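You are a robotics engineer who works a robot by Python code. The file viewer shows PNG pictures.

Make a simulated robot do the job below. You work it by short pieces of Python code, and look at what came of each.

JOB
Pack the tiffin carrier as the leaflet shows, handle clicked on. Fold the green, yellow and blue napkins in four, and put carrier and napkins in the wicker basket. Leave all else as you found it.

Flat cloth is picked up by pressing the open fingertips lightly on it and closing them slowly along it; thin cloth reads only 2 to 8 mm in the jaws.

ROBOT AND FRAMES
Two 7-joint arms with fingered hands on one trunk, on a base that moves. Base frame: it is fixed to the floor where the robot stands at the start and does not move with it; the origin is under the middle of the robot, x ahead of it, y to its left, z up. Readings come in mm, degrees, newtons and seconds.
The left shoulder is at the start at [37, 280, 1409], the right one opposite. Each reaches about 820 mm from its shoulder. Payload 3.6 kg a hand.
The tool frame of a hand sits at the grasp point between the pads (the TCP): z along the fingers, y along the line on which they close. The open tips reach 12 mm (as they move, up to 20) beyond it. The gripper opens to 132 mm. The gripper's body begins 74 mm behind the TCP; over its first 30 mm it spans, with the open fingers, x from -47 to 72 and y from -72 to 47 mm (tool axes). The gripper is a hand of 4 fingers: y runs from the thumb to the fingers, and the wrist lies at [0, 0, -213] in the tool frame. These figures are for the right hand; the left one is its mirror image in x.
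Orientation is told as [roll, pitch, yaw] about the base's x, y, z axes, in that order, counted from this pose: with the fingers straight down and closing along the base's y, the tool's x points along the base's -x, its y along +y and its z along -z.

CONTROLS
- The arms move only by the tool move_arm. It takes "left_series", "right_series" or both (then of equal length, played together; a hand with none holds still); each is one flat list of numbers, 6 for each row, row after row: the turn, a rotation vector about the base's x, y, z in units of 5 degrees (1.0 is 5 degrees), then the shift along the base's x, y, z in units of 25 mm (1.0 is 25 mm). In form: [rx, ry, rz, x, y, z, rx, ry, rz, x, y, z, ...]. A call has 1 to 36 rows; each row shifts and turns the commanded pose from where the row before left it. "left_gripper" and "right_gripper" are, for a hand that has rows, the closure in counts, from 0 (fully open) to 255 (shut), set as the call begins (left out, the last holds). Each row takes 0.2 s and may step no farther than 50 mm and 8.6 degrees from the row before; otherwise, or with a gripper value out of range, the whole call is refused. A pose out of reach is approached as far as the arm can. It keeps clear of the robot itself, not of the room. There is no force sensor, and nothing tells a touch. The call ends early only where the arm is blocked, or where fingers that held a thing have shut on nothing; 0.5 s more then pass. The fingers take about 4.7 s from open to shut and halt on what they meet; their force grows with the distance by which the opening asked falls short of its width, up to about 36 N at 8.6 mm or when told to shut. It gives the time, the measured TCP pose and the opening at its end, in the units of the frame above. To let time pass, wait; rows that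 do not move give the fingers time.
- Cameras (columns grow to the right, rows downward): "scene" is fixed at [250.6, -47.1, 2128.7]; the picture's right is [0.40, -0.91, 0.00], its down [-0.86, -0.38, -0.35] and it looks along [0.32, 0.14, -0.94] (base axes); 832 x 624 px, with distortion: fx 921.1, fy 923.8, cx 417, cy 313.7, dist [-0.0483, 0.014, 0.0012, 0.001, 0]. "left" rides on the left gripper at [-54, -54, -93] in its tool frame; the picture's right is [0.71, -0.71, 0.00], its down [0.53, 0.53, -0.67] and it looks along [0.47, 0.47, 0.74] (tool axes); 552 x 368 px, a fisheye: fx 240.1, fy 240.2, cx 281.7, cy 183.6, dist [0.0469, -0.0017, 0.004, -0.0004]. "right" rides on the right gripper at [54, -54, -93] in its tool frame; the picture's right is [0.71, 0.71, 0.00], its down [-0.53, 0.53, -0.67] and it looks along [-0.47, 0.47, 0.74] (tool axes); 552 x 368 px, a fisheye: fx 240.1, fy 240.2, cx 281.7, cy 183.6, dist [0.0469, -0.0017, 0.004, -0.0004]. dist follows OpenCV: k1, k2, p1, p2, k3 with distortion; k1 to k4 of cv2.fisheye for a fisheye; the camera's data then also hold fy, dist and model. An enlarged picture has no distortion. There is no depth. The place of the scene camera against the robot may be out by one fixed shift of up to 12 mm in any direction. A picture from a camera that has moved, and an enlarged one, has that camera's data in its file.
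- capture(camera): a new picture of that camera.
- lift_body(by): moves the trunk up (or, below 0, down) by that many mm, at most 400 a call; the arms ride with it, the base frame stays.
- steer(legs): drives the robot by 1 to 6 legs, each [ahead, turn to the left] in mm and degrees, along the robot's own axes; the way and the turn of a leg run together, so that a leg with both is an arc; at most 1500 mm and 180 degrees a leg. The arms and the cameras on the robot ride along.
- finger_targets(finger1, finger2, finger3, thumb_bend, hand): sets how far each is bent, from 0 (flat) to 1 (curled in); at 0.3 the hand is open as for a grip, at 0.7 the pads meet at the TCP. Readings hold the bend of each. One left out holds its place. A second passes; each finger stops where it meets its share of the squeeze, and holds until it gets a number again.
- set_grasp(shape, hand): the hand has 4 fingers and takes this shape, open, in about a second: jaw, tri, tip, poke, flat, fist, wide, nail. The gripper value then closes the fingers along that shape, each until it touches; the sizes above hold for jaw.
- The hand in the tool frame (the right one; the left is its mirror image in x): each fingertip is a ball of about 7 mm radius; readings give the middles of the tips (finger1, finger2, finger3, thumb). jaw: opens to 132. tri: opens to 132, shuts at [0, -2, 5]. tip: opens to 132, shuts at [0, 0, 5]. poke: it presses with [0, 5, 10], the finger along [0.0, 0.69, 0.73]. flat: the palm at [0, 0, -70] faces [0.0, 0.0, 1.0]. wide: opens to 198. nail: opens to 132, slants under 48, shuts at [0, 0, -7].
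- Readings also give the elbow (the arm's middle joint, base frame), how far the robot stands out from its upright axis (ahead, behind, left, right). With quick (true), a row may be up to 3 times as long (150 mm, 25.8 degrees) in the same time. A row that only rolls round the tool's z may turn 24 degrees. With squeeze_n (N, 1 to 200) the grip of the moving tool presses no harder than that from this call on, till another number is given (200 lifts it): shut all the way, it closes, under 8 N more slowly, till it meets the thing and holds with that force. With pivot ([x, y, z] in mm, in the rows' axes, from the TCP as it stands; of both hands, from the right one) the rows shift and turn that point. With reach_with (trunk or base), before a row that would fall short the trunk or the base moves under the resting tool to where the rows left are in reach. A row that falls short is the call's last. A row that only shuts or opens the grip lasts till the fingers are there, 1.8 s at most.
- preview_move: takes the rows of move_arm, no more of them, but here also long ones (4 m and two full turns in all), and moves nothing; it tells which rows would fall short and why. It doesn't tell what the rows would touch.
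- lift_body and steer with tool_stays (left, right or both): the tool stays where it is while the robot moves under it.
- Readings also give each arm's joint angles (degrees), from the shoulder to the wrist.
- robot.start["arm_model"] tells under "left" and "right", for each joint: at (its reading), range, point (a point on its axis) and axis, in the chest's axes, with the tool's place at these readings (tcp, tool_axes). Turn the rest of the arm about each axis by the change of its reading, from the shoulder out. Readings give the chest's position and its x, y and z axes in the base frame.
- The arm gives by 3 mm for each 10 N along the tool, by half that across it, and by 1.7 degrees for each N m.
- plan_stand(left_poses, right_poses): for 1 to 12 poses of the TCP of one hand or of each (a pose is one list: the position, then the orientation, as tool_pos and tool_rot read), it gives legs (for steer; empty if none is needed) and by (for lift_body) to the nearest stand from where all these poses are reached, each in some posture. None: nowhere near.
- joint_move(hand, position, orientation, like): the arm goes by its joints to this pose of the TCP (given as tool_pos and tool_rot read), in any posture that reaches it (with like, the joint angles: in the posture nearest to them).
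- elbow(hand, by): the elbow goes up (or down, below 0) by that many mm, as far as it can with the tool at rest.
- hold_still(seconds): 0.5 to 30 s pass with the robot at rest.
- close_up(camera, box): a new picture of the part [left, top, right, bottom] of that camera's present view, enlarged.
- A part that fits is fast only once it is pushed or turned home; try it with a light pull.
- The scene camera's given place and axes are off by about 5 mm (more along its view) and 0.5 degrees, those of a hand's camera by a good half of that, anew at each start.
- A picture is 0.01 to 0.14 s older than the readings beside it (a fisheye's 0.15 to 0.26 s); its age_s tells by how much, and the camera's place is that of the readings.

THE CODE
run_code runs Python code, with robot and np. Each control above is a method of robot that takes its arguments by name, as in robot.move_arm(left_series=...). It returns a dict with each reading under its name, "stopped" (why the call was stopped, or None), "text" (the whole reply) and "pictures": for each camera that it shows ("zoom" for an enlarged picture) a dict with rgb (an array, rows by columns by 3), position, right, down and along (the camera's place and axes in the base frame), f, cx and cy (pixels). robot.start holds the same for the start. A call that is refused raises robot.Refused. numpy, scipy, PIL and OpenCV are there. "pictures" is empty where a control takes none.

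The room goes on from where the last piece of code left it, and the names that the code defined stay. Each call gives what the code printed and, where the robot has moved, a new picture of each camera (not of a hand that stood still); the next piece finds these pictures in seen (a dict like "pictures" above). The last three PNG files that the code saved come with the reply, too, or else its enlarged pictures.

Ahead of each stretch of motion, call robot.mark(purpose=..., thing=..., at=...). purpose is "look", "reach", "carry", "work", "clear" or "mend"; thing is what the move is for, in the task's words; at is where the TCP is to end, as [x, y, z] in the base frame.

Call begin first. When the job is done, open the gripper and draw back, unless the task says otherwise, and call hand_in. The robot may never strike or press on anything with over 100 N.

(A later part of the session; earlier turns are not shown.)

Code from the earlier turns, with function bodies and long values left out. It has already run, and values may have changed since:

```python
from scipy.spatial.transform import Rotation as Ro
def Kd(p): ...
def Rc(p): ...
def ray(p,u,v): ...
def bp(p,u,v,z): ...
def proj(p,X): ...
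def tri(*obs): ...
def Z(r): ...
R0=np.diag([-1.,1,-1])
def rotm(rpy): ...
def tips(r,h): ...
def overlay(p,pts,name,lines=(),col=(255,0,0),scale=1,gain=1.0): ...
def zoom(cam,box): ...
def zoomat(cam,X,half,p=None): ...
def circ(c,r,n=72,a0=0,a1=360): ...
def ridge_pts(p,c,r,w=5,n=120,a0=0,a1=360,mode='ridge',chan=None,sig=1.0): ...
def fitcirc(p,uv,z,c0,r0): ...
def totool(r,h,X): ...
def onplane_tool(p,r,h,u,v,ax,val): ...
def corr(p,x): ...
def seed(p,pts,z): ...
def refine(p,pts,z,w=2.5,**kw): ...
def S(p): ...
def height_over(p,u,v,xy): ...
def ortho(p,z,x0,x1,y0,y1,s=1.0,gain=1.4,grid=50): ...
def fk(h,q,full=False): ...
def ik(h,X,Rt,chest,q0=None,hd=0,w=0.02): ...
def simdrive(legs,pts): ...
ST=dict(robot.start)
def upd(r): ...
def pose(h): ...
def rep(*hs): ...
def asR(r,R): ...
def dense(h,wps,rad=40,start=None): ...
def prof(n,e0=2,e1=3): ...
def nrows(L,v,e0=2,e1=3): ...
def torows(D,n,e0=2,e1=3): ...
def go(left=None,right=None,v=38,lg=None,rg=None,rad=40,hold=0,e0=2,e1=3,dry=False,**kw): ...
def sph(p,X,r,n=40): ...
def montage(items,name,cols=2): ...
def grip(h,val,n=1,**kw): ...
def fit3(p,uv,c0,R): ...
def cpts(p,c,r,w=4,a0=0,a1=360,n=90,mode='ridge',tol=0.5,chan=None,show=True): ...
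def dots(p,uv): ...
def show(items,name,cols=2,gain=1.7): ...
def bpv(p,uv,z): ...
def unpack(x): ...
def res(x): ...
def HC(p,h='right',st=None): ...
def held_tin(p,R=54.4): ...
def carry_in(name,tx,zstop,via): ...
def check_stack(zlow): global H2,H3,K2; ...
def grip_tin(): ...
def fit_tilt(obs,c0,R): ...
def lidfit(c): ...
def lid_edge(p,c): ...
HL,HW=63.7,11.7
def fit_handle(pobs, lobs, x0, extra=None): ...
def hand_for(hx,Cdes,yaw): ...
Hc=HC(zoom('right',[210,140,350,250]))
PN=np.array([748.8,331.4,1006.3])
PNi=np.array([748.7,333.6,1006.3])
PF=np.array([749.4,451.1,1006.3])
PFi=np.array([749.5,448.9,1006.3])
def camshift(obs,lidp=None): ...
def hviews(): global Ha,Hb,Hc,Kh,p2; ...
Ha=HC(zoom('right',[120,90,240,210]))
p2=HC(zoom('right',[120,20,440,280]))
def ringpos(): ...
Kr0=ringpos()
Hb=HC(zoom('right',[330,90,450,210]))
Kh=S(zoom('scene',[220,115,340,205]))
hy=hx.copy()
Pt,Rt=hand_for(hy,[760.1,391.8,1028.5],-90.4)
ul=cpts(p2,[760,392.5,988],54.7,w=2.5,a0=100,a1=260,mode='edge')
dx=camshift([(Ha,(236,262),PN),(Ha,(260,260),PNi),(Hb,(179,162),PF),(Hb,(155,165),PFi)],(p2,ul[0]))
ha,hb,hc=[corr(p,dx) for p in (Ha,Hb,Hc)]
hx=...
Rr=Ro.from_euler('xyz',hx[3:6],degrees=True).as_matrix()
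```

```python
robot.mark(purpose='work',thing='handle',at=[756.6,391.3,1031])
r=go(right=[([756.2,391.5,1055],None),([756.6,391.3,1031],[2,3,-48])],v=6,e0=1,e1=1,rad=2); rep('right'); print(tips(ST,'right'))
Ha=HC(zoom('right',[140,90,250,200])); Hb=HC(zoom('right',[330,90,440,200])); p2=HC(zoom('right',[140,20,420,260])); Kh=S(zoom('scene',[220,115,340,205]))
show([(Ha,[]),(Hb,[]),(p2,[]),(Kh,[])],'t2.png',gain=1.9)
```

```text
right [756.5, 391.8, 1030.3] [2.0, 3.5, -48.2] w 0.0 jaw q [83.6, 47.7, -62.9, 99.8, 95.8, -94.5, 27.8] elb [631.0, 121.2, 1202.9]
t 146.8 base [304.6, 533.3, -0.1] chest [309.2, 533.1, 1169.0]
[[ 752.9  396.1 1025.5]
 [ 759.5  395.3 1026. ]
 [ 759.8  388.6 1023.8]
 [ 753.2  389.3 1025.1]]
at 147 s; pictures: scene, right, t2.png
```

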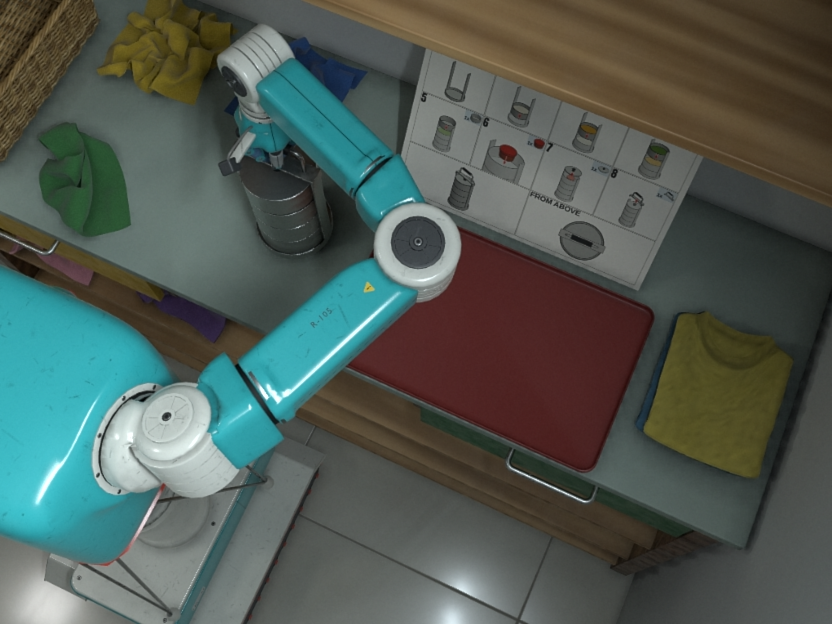

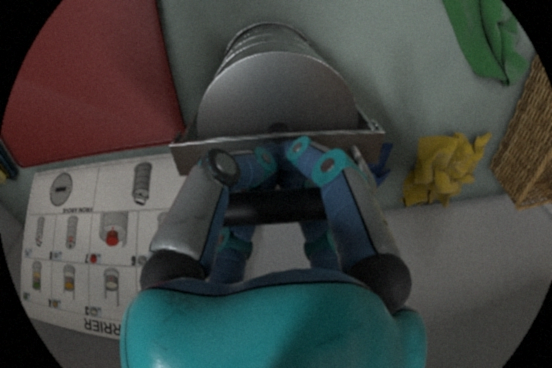

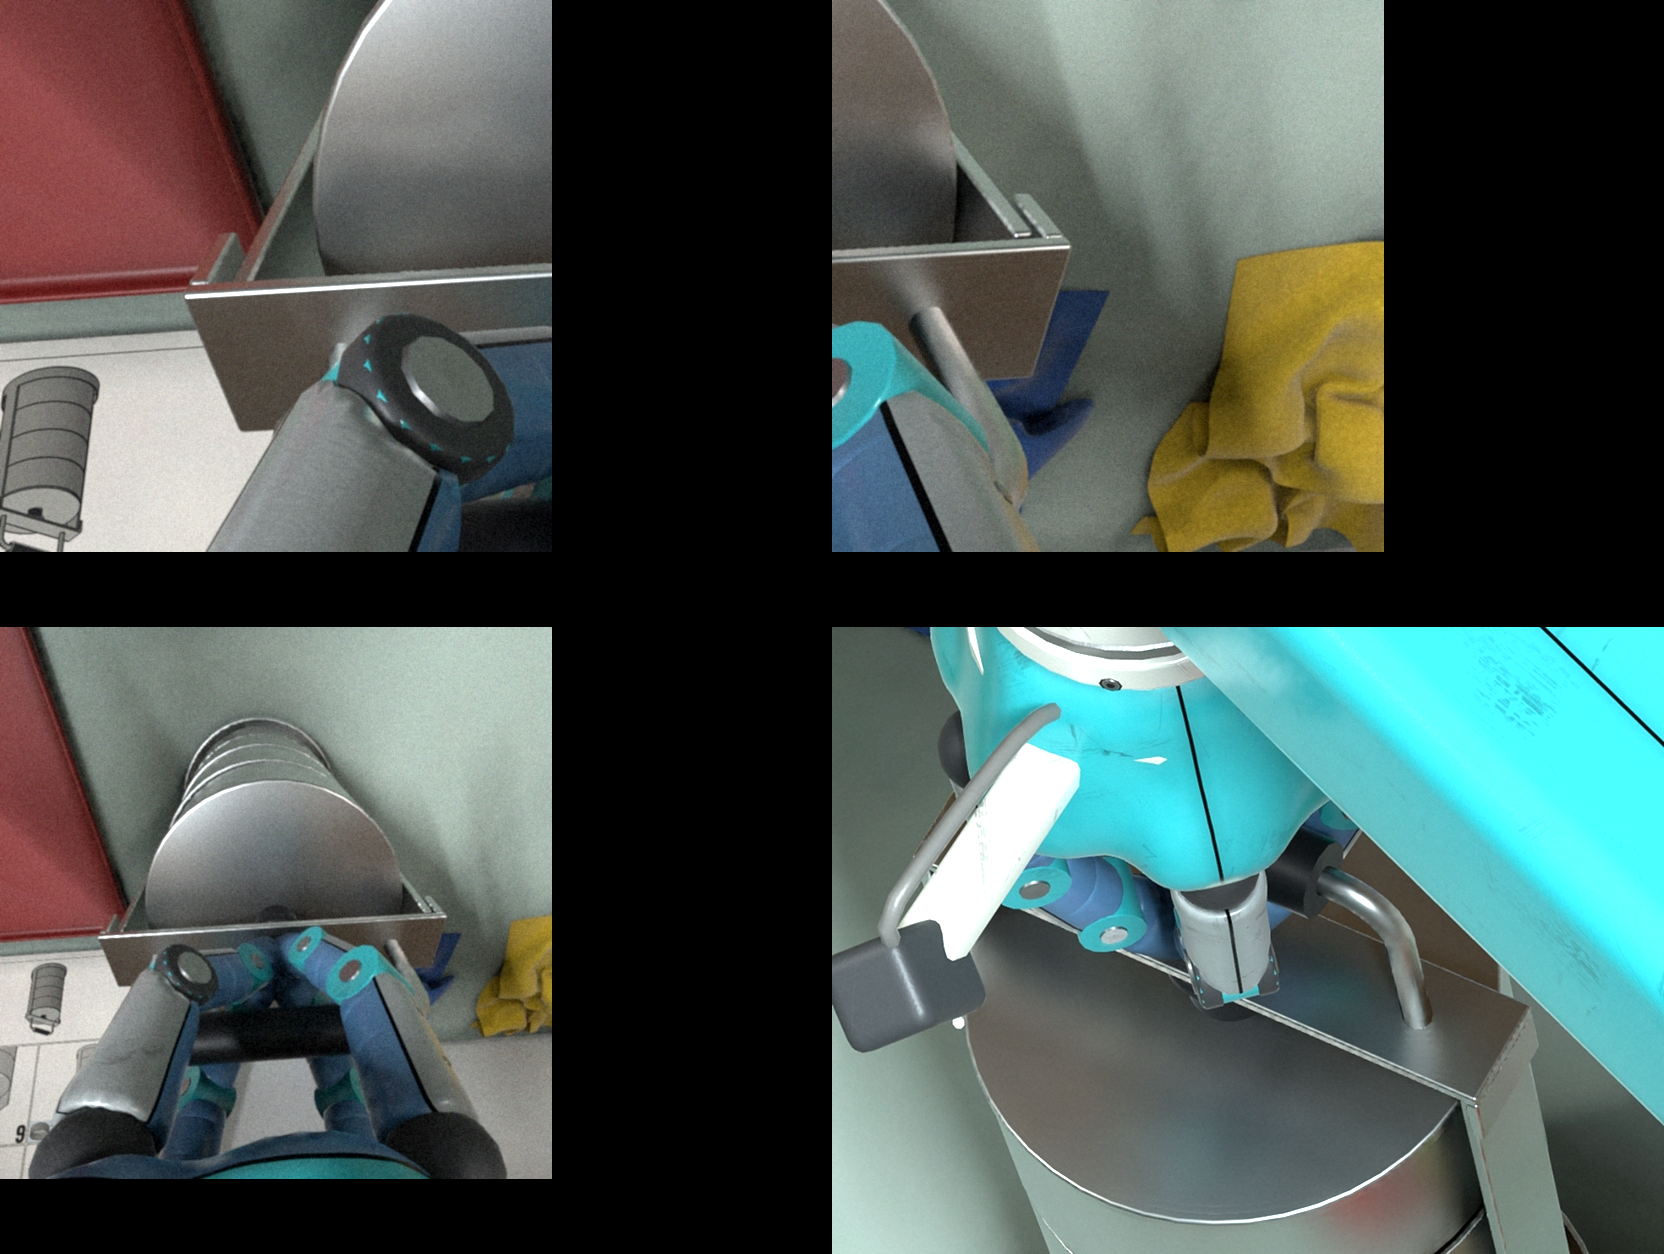

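```python
robot.mark(purpose='work',thing='handle',at=[759,391.5,1007])
Kh0=Kh
r=go(right=[([759,391.5,1025],[0.5,1,-47]),([759,391.5,1007],None)],v=4,e0=0,e1=1,hold=3,rad=2); rep('right'); print(ST['right_fingertips'],ST['right_bend'])
Ha=HC(zoom('right',[120,90,240,210])); Hb=HC(zoom('right',[330,90,450,210])); Kh=S(zoom('scene',[220,115,340,205]))
show([(Ha,[]),(Hb,[]),(Kh0,[]),(Kh,[])],'t2.png',gain=1.9)
```

```text
right [758.4, 391.4, 1022.7] [1.4, 0.3, -47.0] w 3.4 jaw q [83.9, 46.4, -64.4, 99.7, 93.0, -95.2, 27.5] elb [634.0, 127.0, 1201.9]
t 149.7 base [304.6, 533.3, -0.1] chest [306.5, 533.3, 1169.0]
[[6.1, -0.1, 3.7], [-0.4, 4.4, 2.9], [-6.2, -0.5, 2.9], [-0.2, -3.9, 3.1]] [0.71, 0.72, 0.71, 0.68]
at 150 s; pictures: scene, right, t2.png
```

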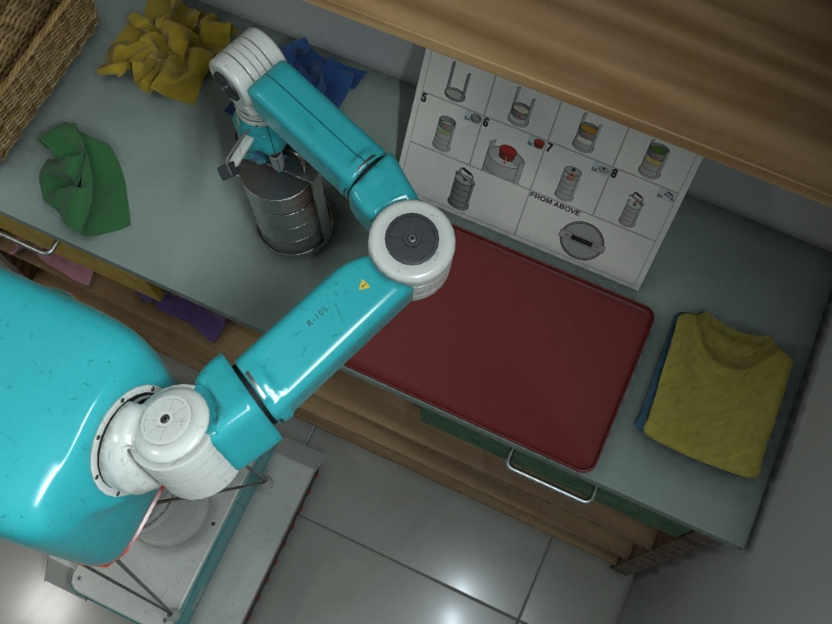

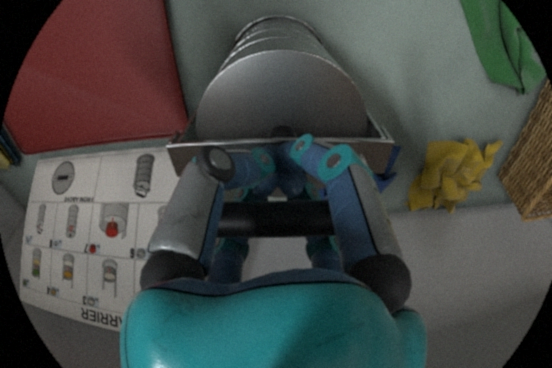

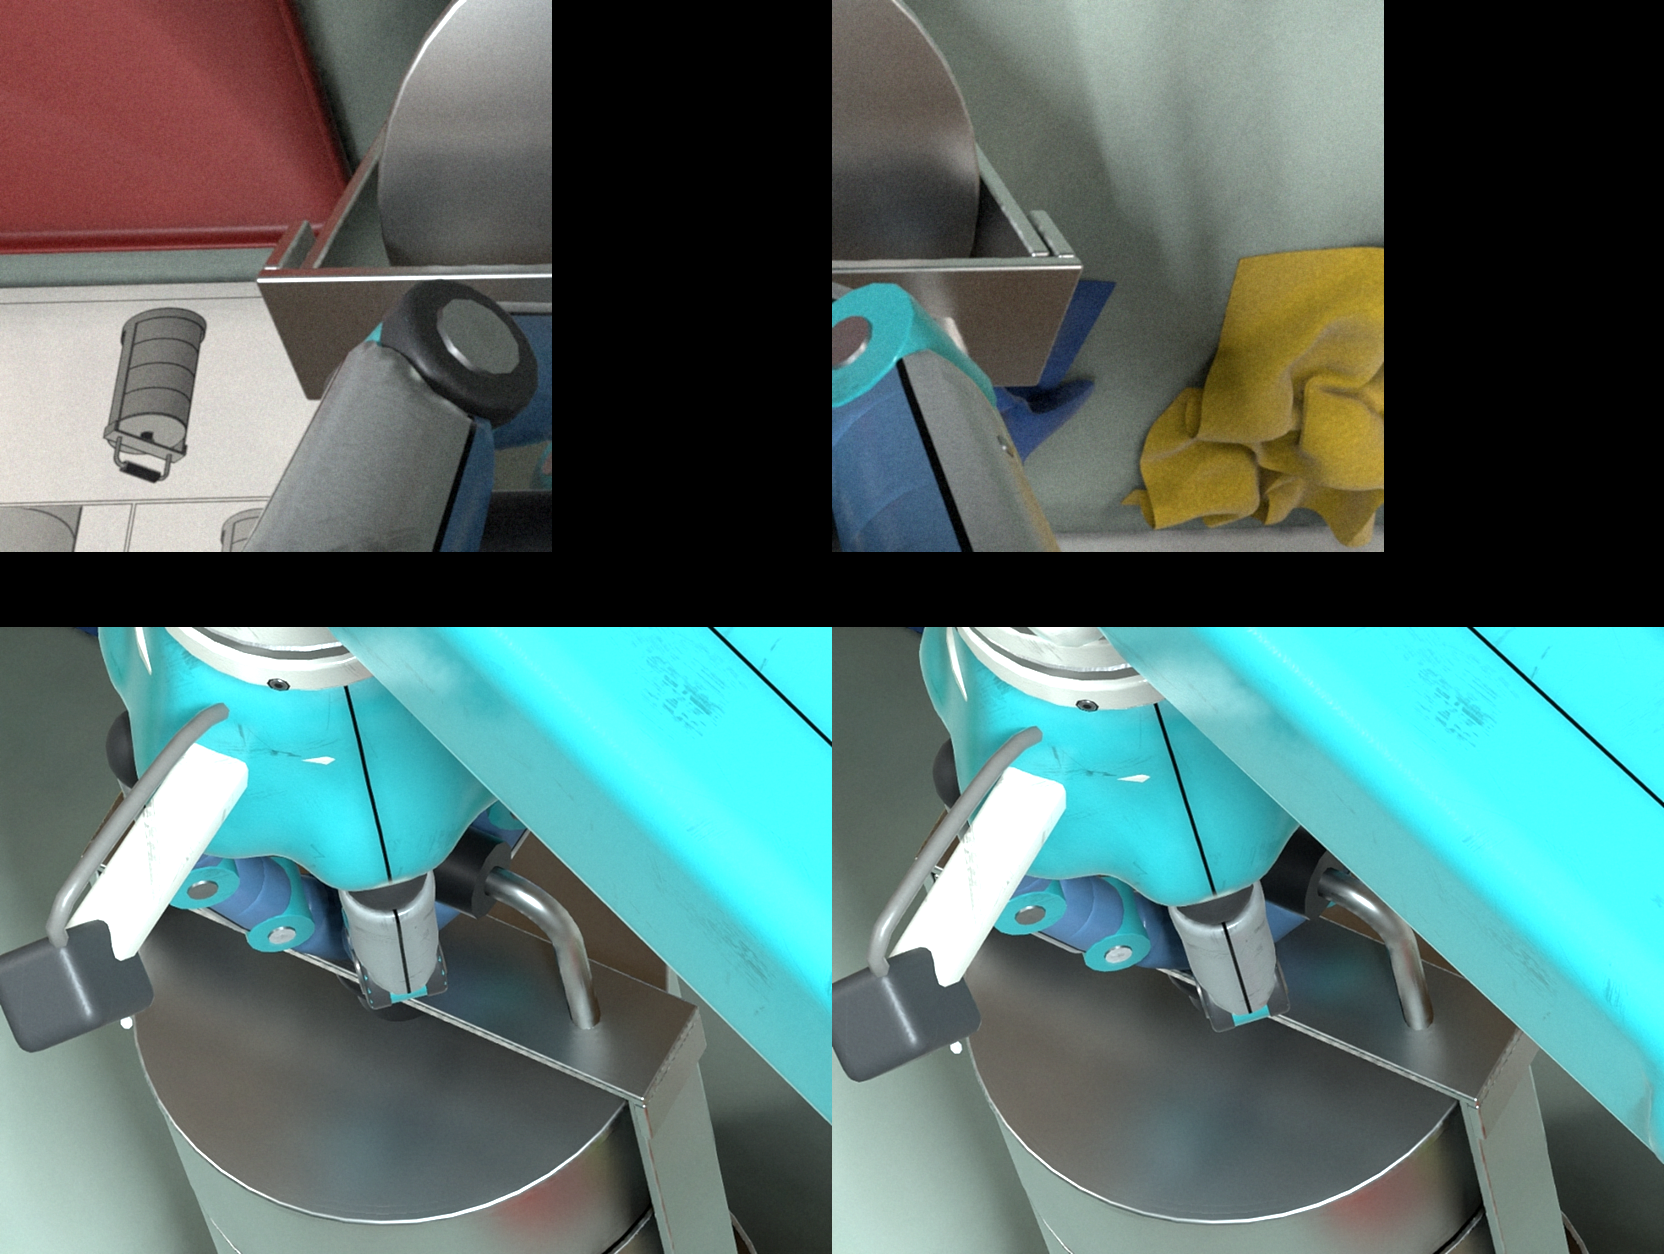

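```python
robot.mark(purpose='work',thing='handle',at=[759,391.5,1046])
p0=pose('right')[0]
r=go(right=[(p0+[0,0,39],None)],v=7,e0=0,e1=2); rep('right'); print(ST['right_fingertips'],ST['right_bend'])
Kr1=ringpos(); Hb=HC(zoom('right',[330,90,450,210])); Kh=S(zoom('scene',[220,115,340,205]))
show([(Kr0,[]),(Kr1,[]),(Hb,[]),(Kh,[])],'t2.png',gain=1.7)
```

```text
STOPPED: stopped in row 5 (right hand): the held thing left the tool; the commanded pose is now the measured one
right [758.4, 391.2, 1035.7] [0.9, 0.7, -47.1] w 0.0 jaw q [85.2, 46.5, -63.5, 99.2, 94.7, -96.8, 27.5] elb [634.0, 129.1, 1209.3]
t 151.1 base [304.6, 533.3, -0.1] chest [308.9, 532.9, 1168.9]
[[5.3, -0.3, 5.2], [-0.5, 3.5, 4.2], [-4.9, -0.5, 5.3], [0.5, -4.2, 4.0]] [0.71, 0.72, 0.71, 0.71]
at 151 s; pictures: scene, right, t2.png
```

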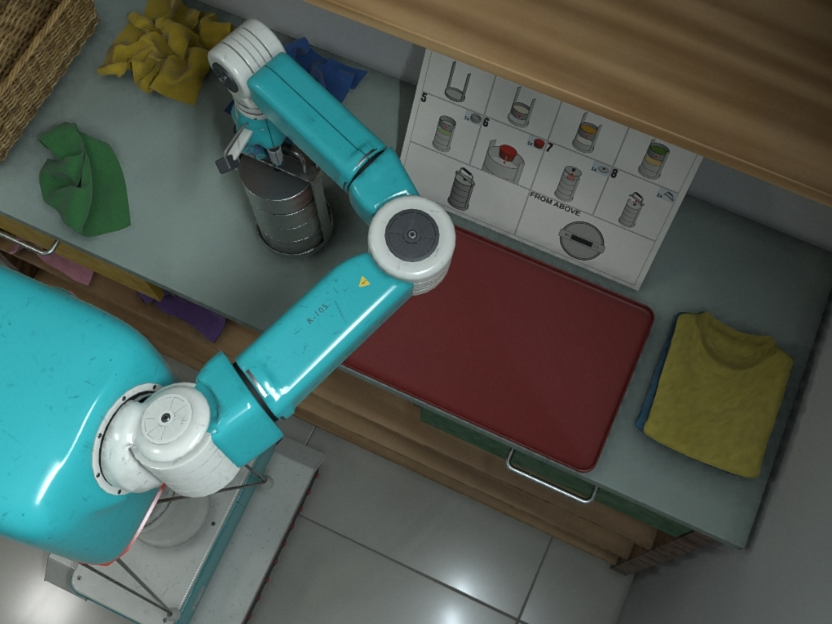

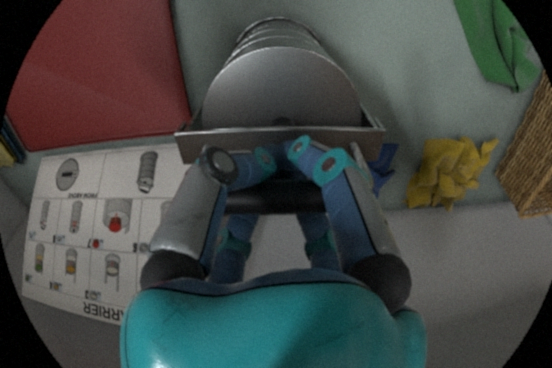

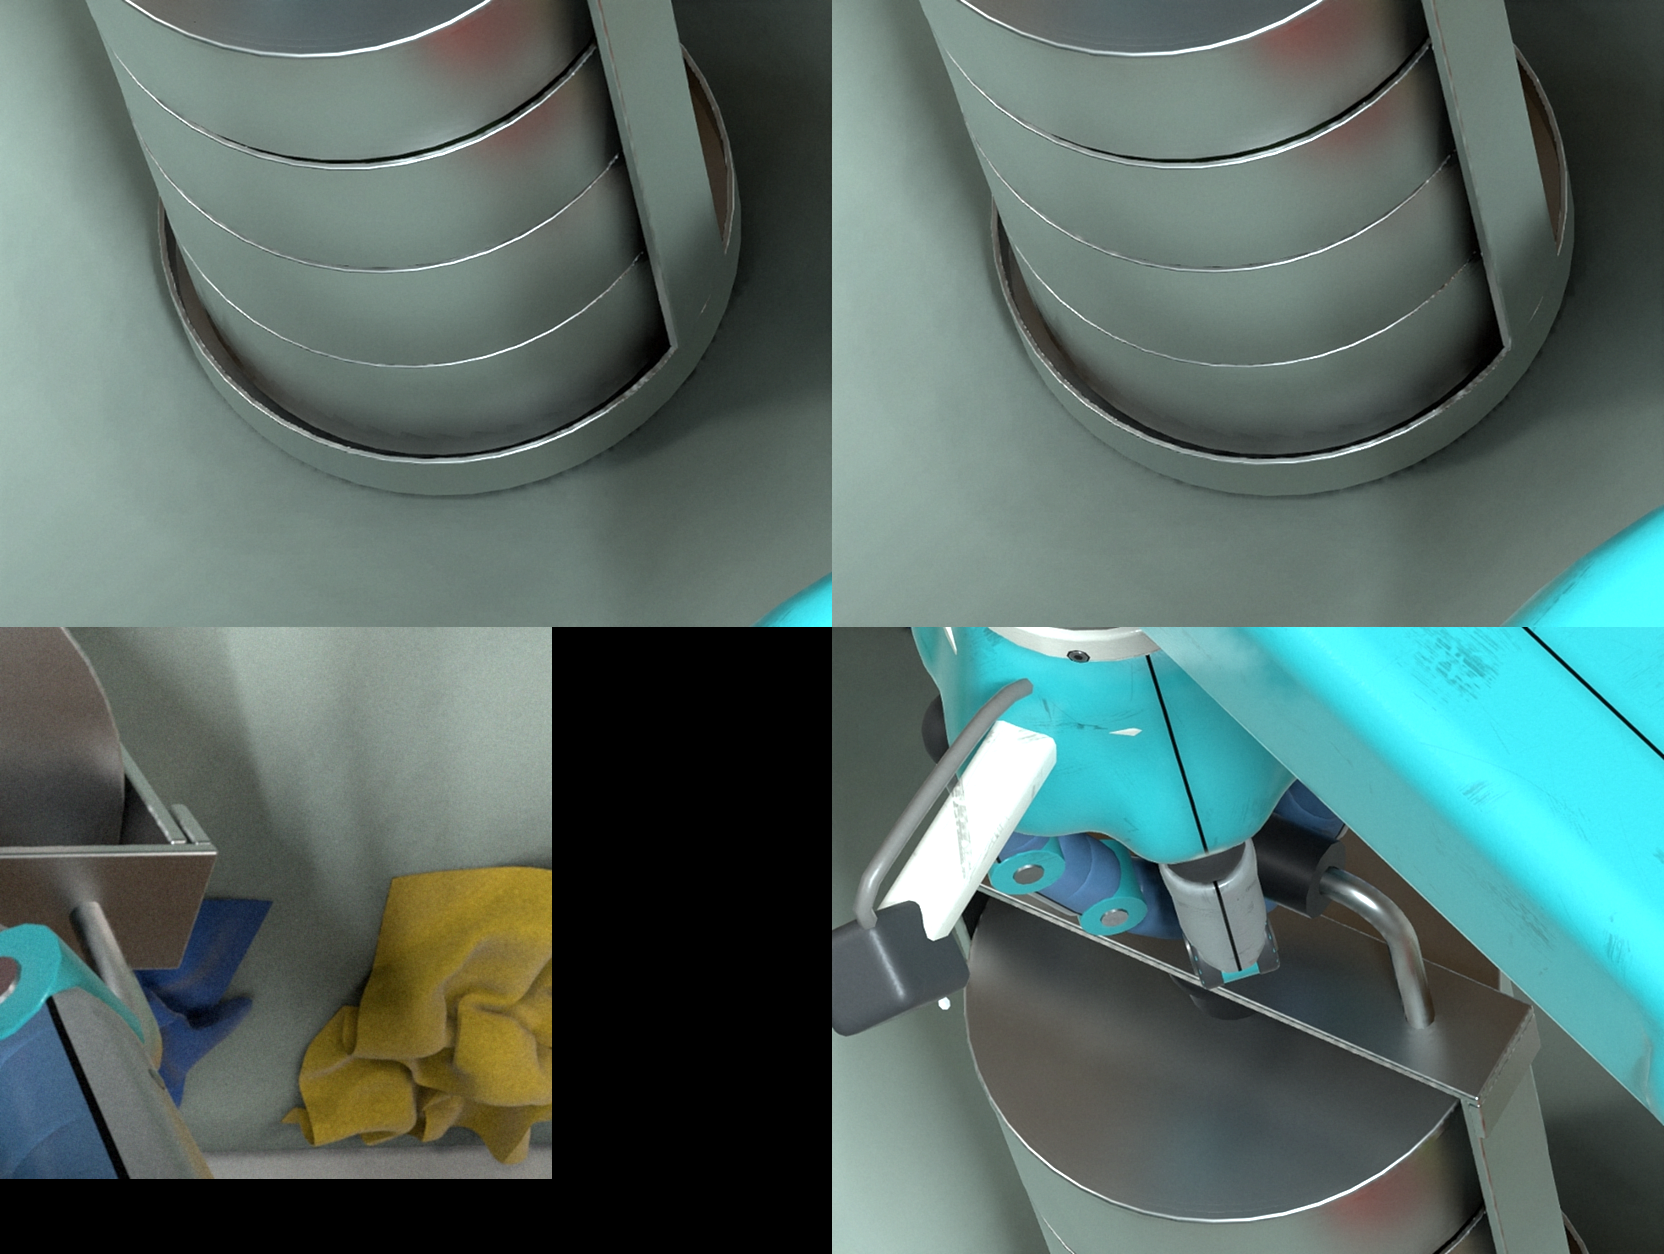

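```python
r=go(right=[([758.8,391.4,1047],None)],v=5,e0=0,e1=1); rep('right'); print(ST['right_fingertips'],ST['right_bend'])
Kr1=ringpos(); Hb=HC(zoom('right',[330,90,450,210])); Kh=S(zoom('scene',[220,115,340,205]))
show([(Kr0,[]),(Kr1,[]),(Hb,[]),(Kh,[])],'t2.png',gain=1.7)
```

```text
right [759.6, 390.8, 1043.5] [0.8, 0.8, -47.0] w 0.0 jaw q [85.9, 46.6, -63.0, 98.7, 95.4, -97.6, 27.3] elb [634.0, 129.1, 1213.0]
t 152.1 base [304.6, 533.3, -0.1] chest [309.7, 532.5, 1168.8]
[[5.3, -0.3, 5.2], [-0.1, 3.2, 4.4], [-6.3, -0.2, 6.2], [-0.1, -4.3, 5.1]] [0.7, 0.71, 0.7, 0.7]
at 152 s; pictures: scene, right, t2.png
```

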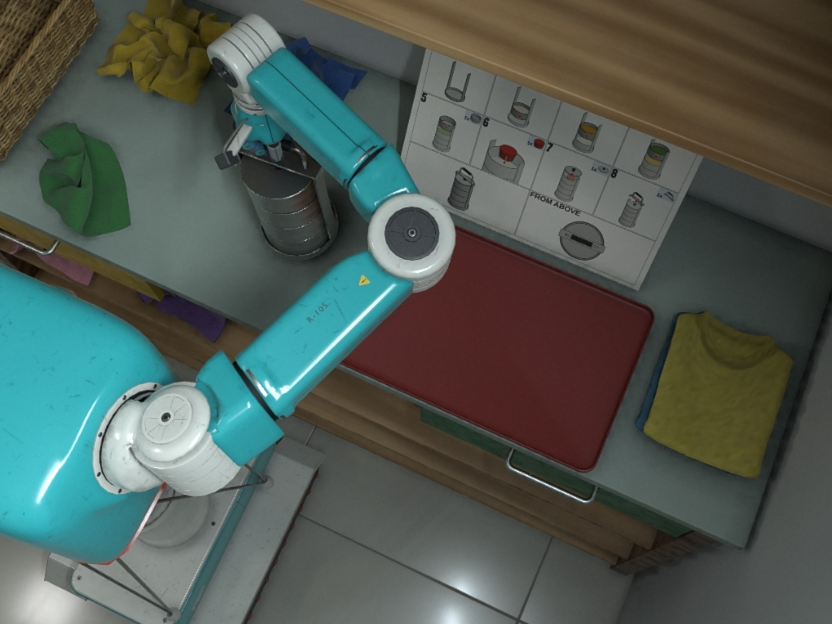

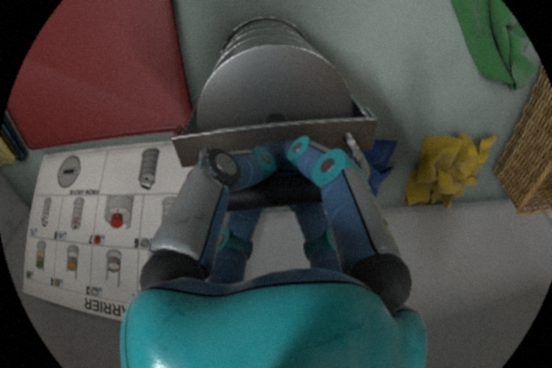

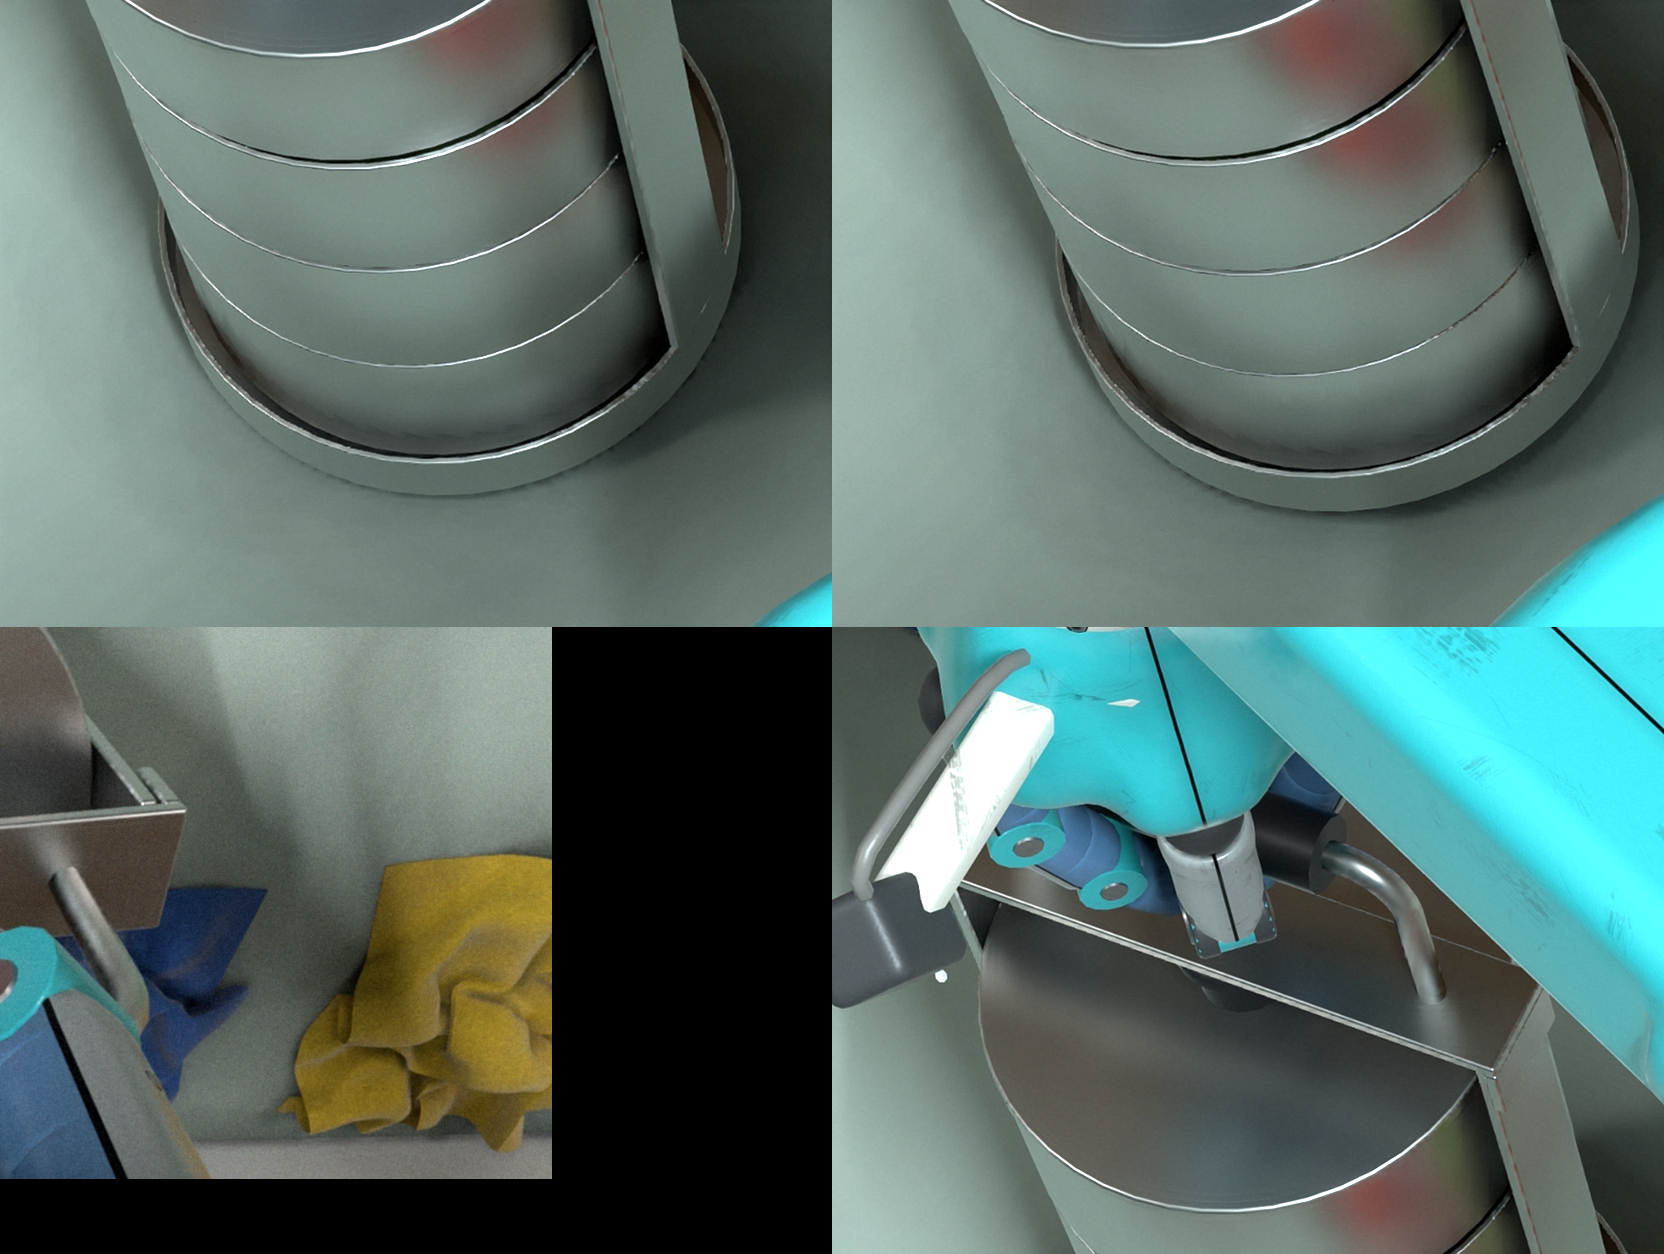

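```python
robot.mark(purpose='carry',thing='tiffin carrier',at=[700,-70,1031])
p0=pose('right')[0]
r=go(right=[([757,385,1078],[0,0,-47]),([700,-70,1078],None),([700,-70,1054],None)],v=24,rad=30,e0=4,e1=5); rep('right')
Kc=S(zoom('scene',[450,280,660,470])); p2=HC(zoom('right',[140,0,420,260])); show([(Kc,[]),(p2,[])],'t1.png')
```

```text
right [698.3, -68.3, 1058.0] [0.0, -0.1, -46.9] w 0.0 jaw q [59.9, 100.3, -55.4, 84.2, 103.2, -92.7, -41.9] elb [408.7, -45.1, 1253.1]
t 159.0 base [304.6, 533.3, -0.1] chest [309.6, 531.9, 1168.8]
at 159 s; pictures: scene, right, t1.png
```

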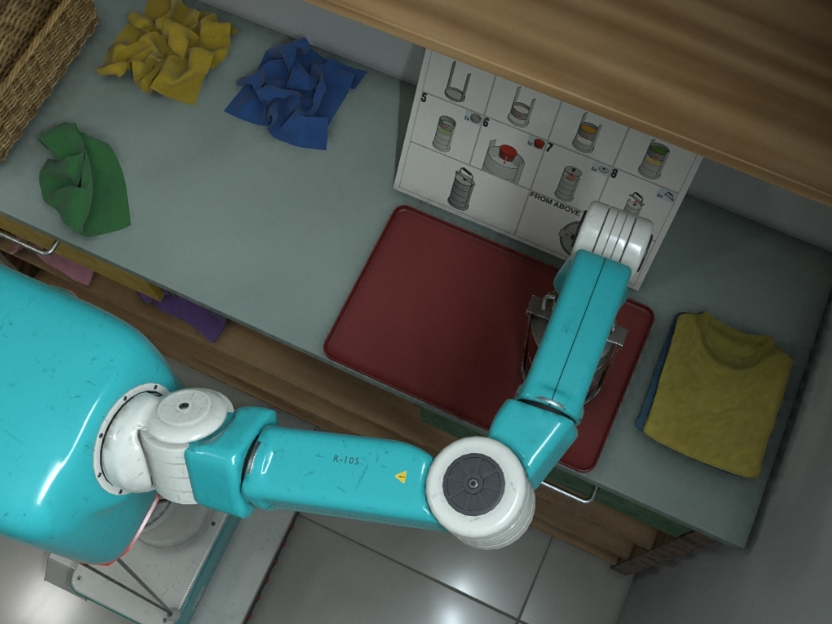

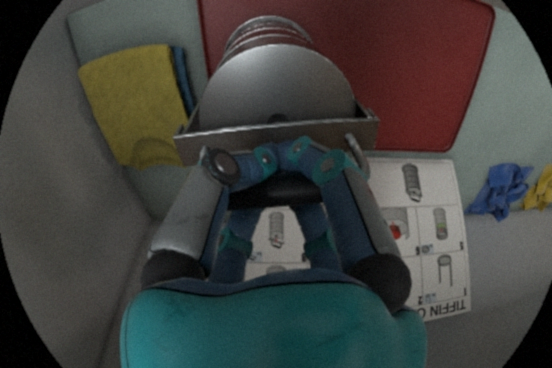

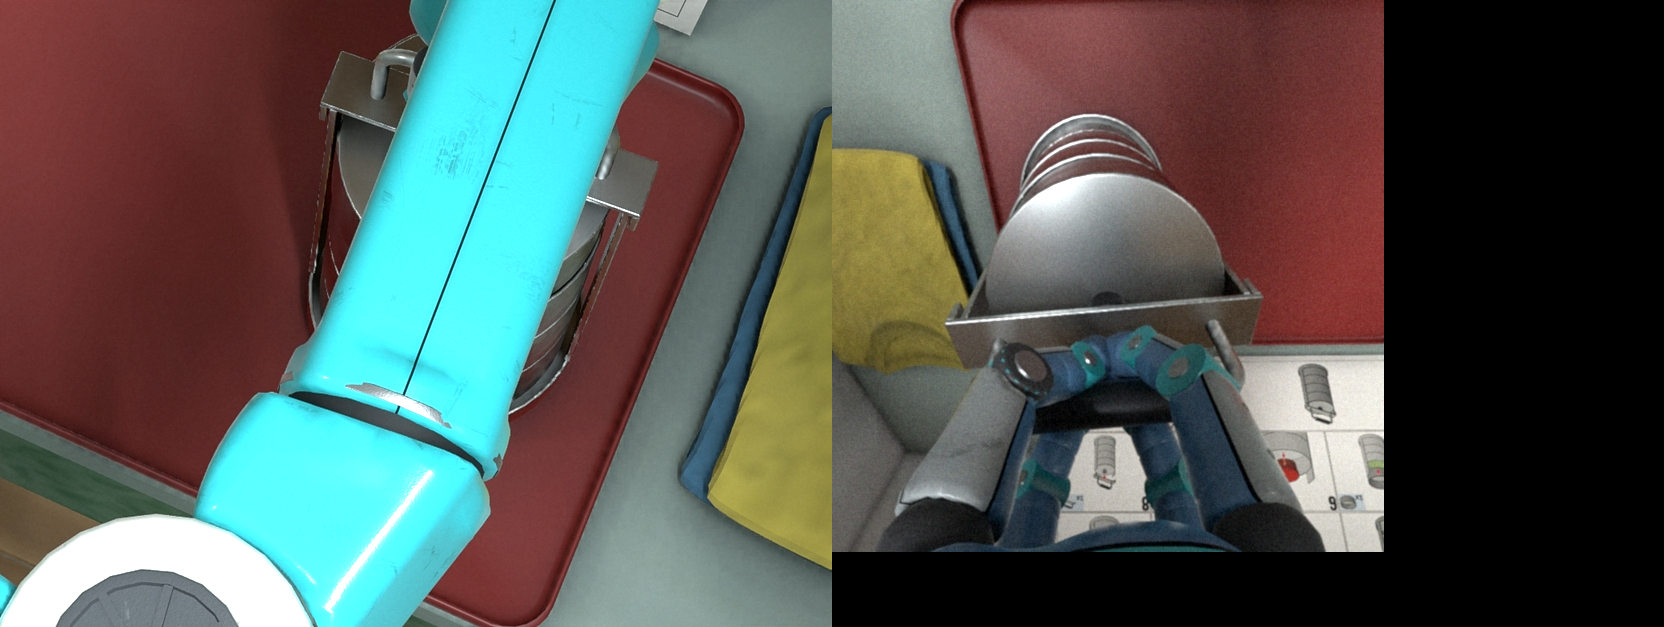

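```python
r=go(right=[([698.3,-69,1032],None)],v=6,e0=1,e1=2); rep('right'); print(ST['right_fingertips'])
p2=HC(zoom('right',[140,0,420,260])); u=cpts(p2,[699,-72,987],54.7,w=5,a0=100,a1=260,mode='edge'); print(fit3(p2,u[0],u[1],54.8))
robot.mark(purpose='clear',thing='tiffin carrier',at=[690,-40,1095])
r=grip('right',165,squeeze_n=200); print(ST['right_grip_width'])
r=go(right=[([698,-69,1092],None)],v=22,e0=1,e1=1); rep('right')
p3=HC(zoom('right',[140,0,420,260])); u=cpts(p3,[699,-72,987],54.7,w=5,a0=100,a1=260,mode='edge'); print(fit3(p3,u[0],u[1],54.8)); show([(p2,[]),(p3,[u[0]])],'t1.png')
N0=S(zoom('scene',[10,105,170,255])); N1=S(zoom('scene',[85,0,255,125])); N2=S(zoom('scene',[210,25,380,160]))
overlay(N0,[],'t2.png',gain=2,scale=1.3)
NL=zoom('left',[200,0,400,70]); overlay(NL,[],'t3.png',gain=2.2,scale=1.7)
```

```text
right [698.5, -69.3, 1032.1] [0.0, -0.3, -46.9] w 0.0 jaw q [56.8, 100.0, -56.4, 85.1, 103.0, -88.4, -41.9] elb [409.0, -46.1, 1246.8]
t 162.0 base [304.6, 533.3, -0.1] chest [308.8, 532.9, 1168.6]
[[5.8, -0.8, 6.1], [0.2, 5.2, 5.6], [-6.3, -0.2, 6.2], [0.2, -5.4, 6.0]]
  c [702.  -71.8 987. ] 56.59 0.89 30 90
(array([699.6, -71.6, 992. ]), 0.13)
49.2
right [697.9, -68.8, 1092.3] [0.0, -0.3, -46.9] w 47.8 jaw q [62.8, 99.7, -52.5, 81.7, 102.3, -98.6, -42.5] elb [412.1, -43.1, 1256.0]
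t 164.5 base [304.6, 533.3, -0.1] chest [308.6, 533.0, 1168.6]
  c [703.  -72.2 987. ] 58.57 0.92 25 90
(array([ 697.7,  -71.8, 1000.8]), 0.15)
at 165 s; pictures: scene, right, t1.png, t2.png, t3.png
```

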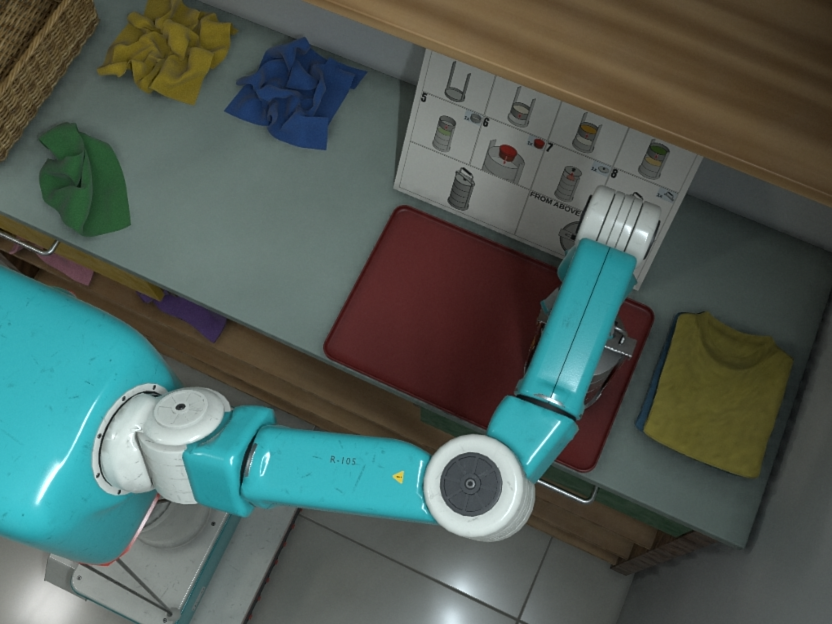

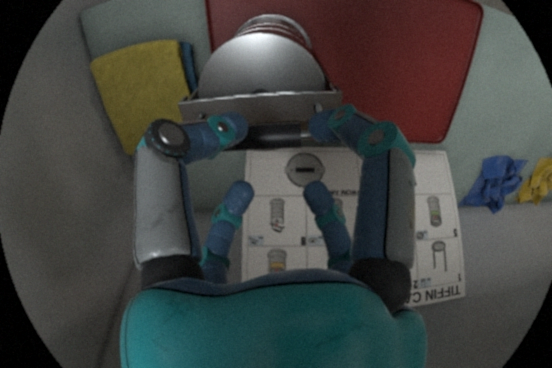

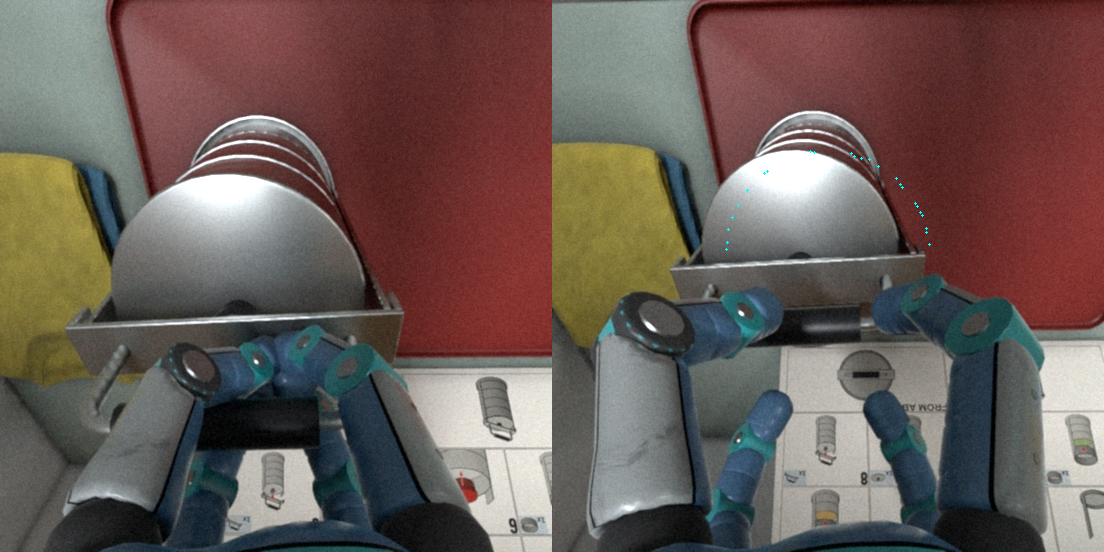

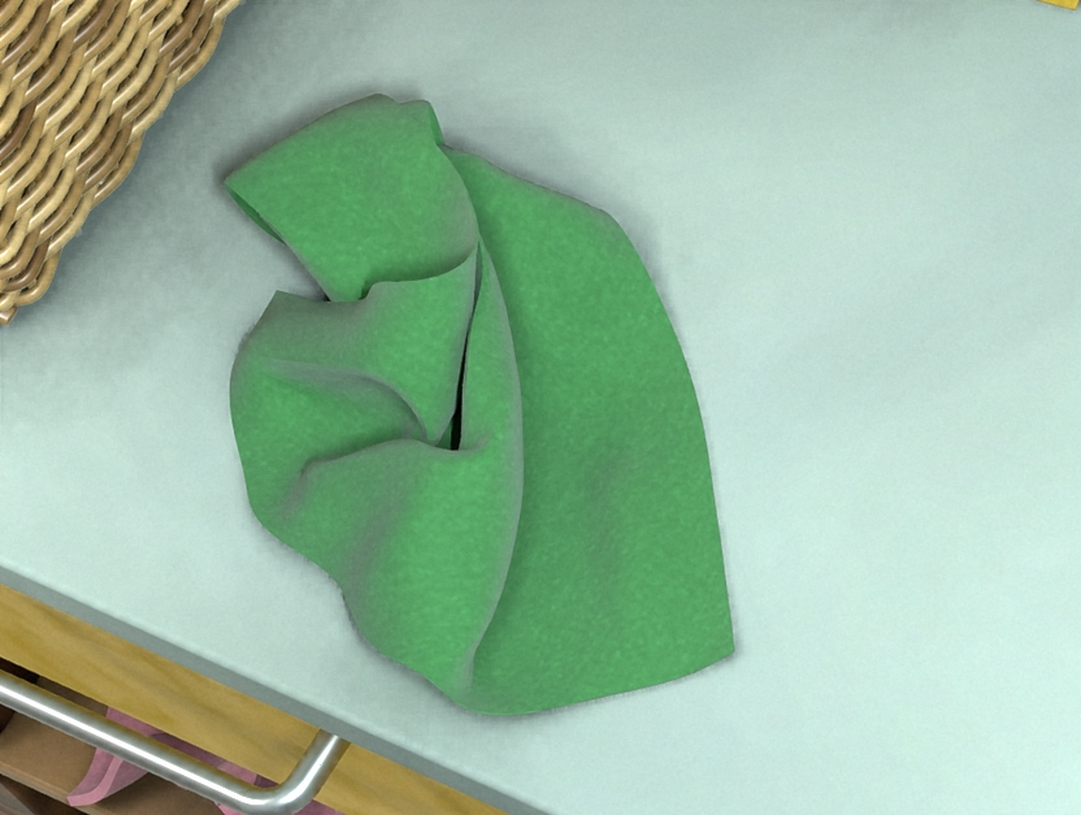

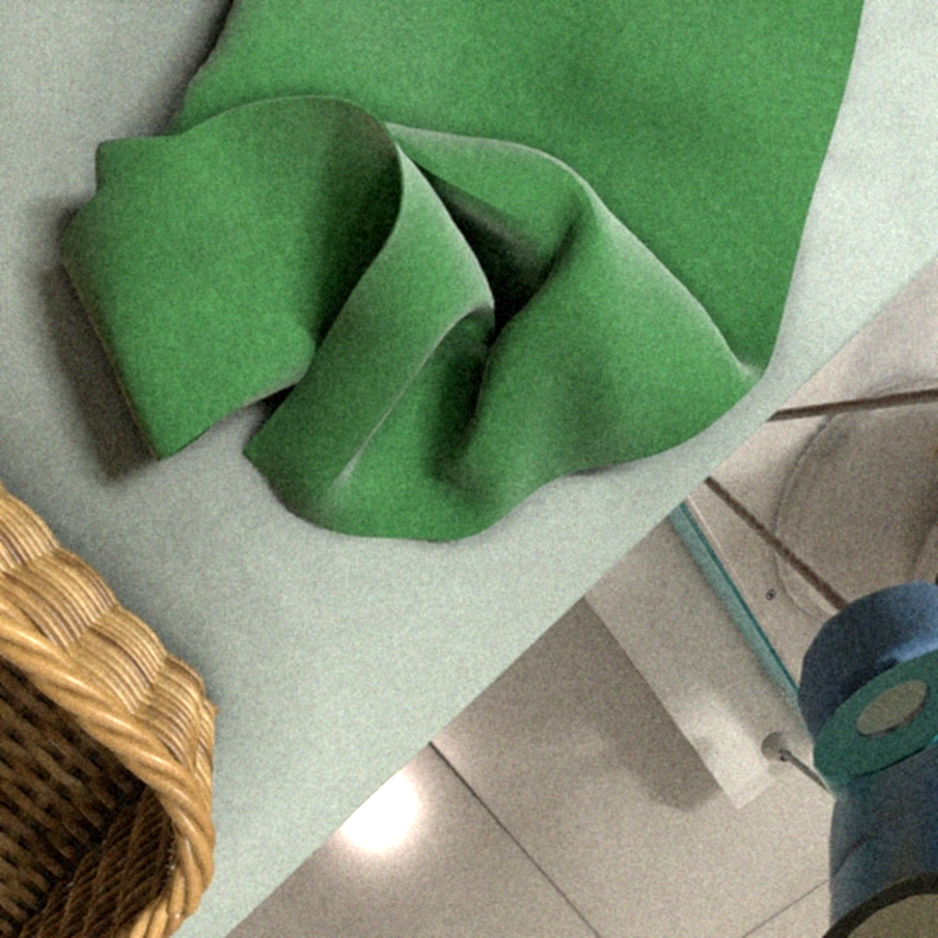

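```python
def gv(w): return int(round((132-w)/132*255))
print(bp(N0,734/1.3,651/1.3,802),bp(N0,700/1.3,420/1.3,802),bp(N0,600/1.3,700/1.3,802))
robot.mark(purpose='reach',thing='green napkin',at=[657,656,850])
r=go(right=[([690,120,1090],[0,0,-45]),([657,640,885],None),([657,656,850],None)],v=44,rad=70,rg=gv(32)); rep('right'); print(ST['right_fingertips'])
p2=HC(zoom('right',[150,20,410,260])); overlay(p2,[[654.3,635.6,802]],'t1.png',gain=1.8,scale=1.6)
```

```text
[653.9 633.2 802. ] [716.9 681.6 802. ] [624.  661.4 802. ]
right [657.0, 656.2, 849.2] [-0.1, 0.3, -45.2] w 32.2 jaw q [81.4, -2.4, -79.1, 72.1, 76.9, -83.1, 45.1] elb [629.1, 370.1, 1104.9]
t 169.1 base [304.6, 533.3, -0.1] chest [309.0, 533.4, 1168.1]
[[22.1, 0.3, 5.0], [-0.3, 22.2, 5.1], [-21.3, -0.2, 4.1], [0.3, -22.7, 5.3]]
at 169 s; pictures: scene, right, t1.png
```

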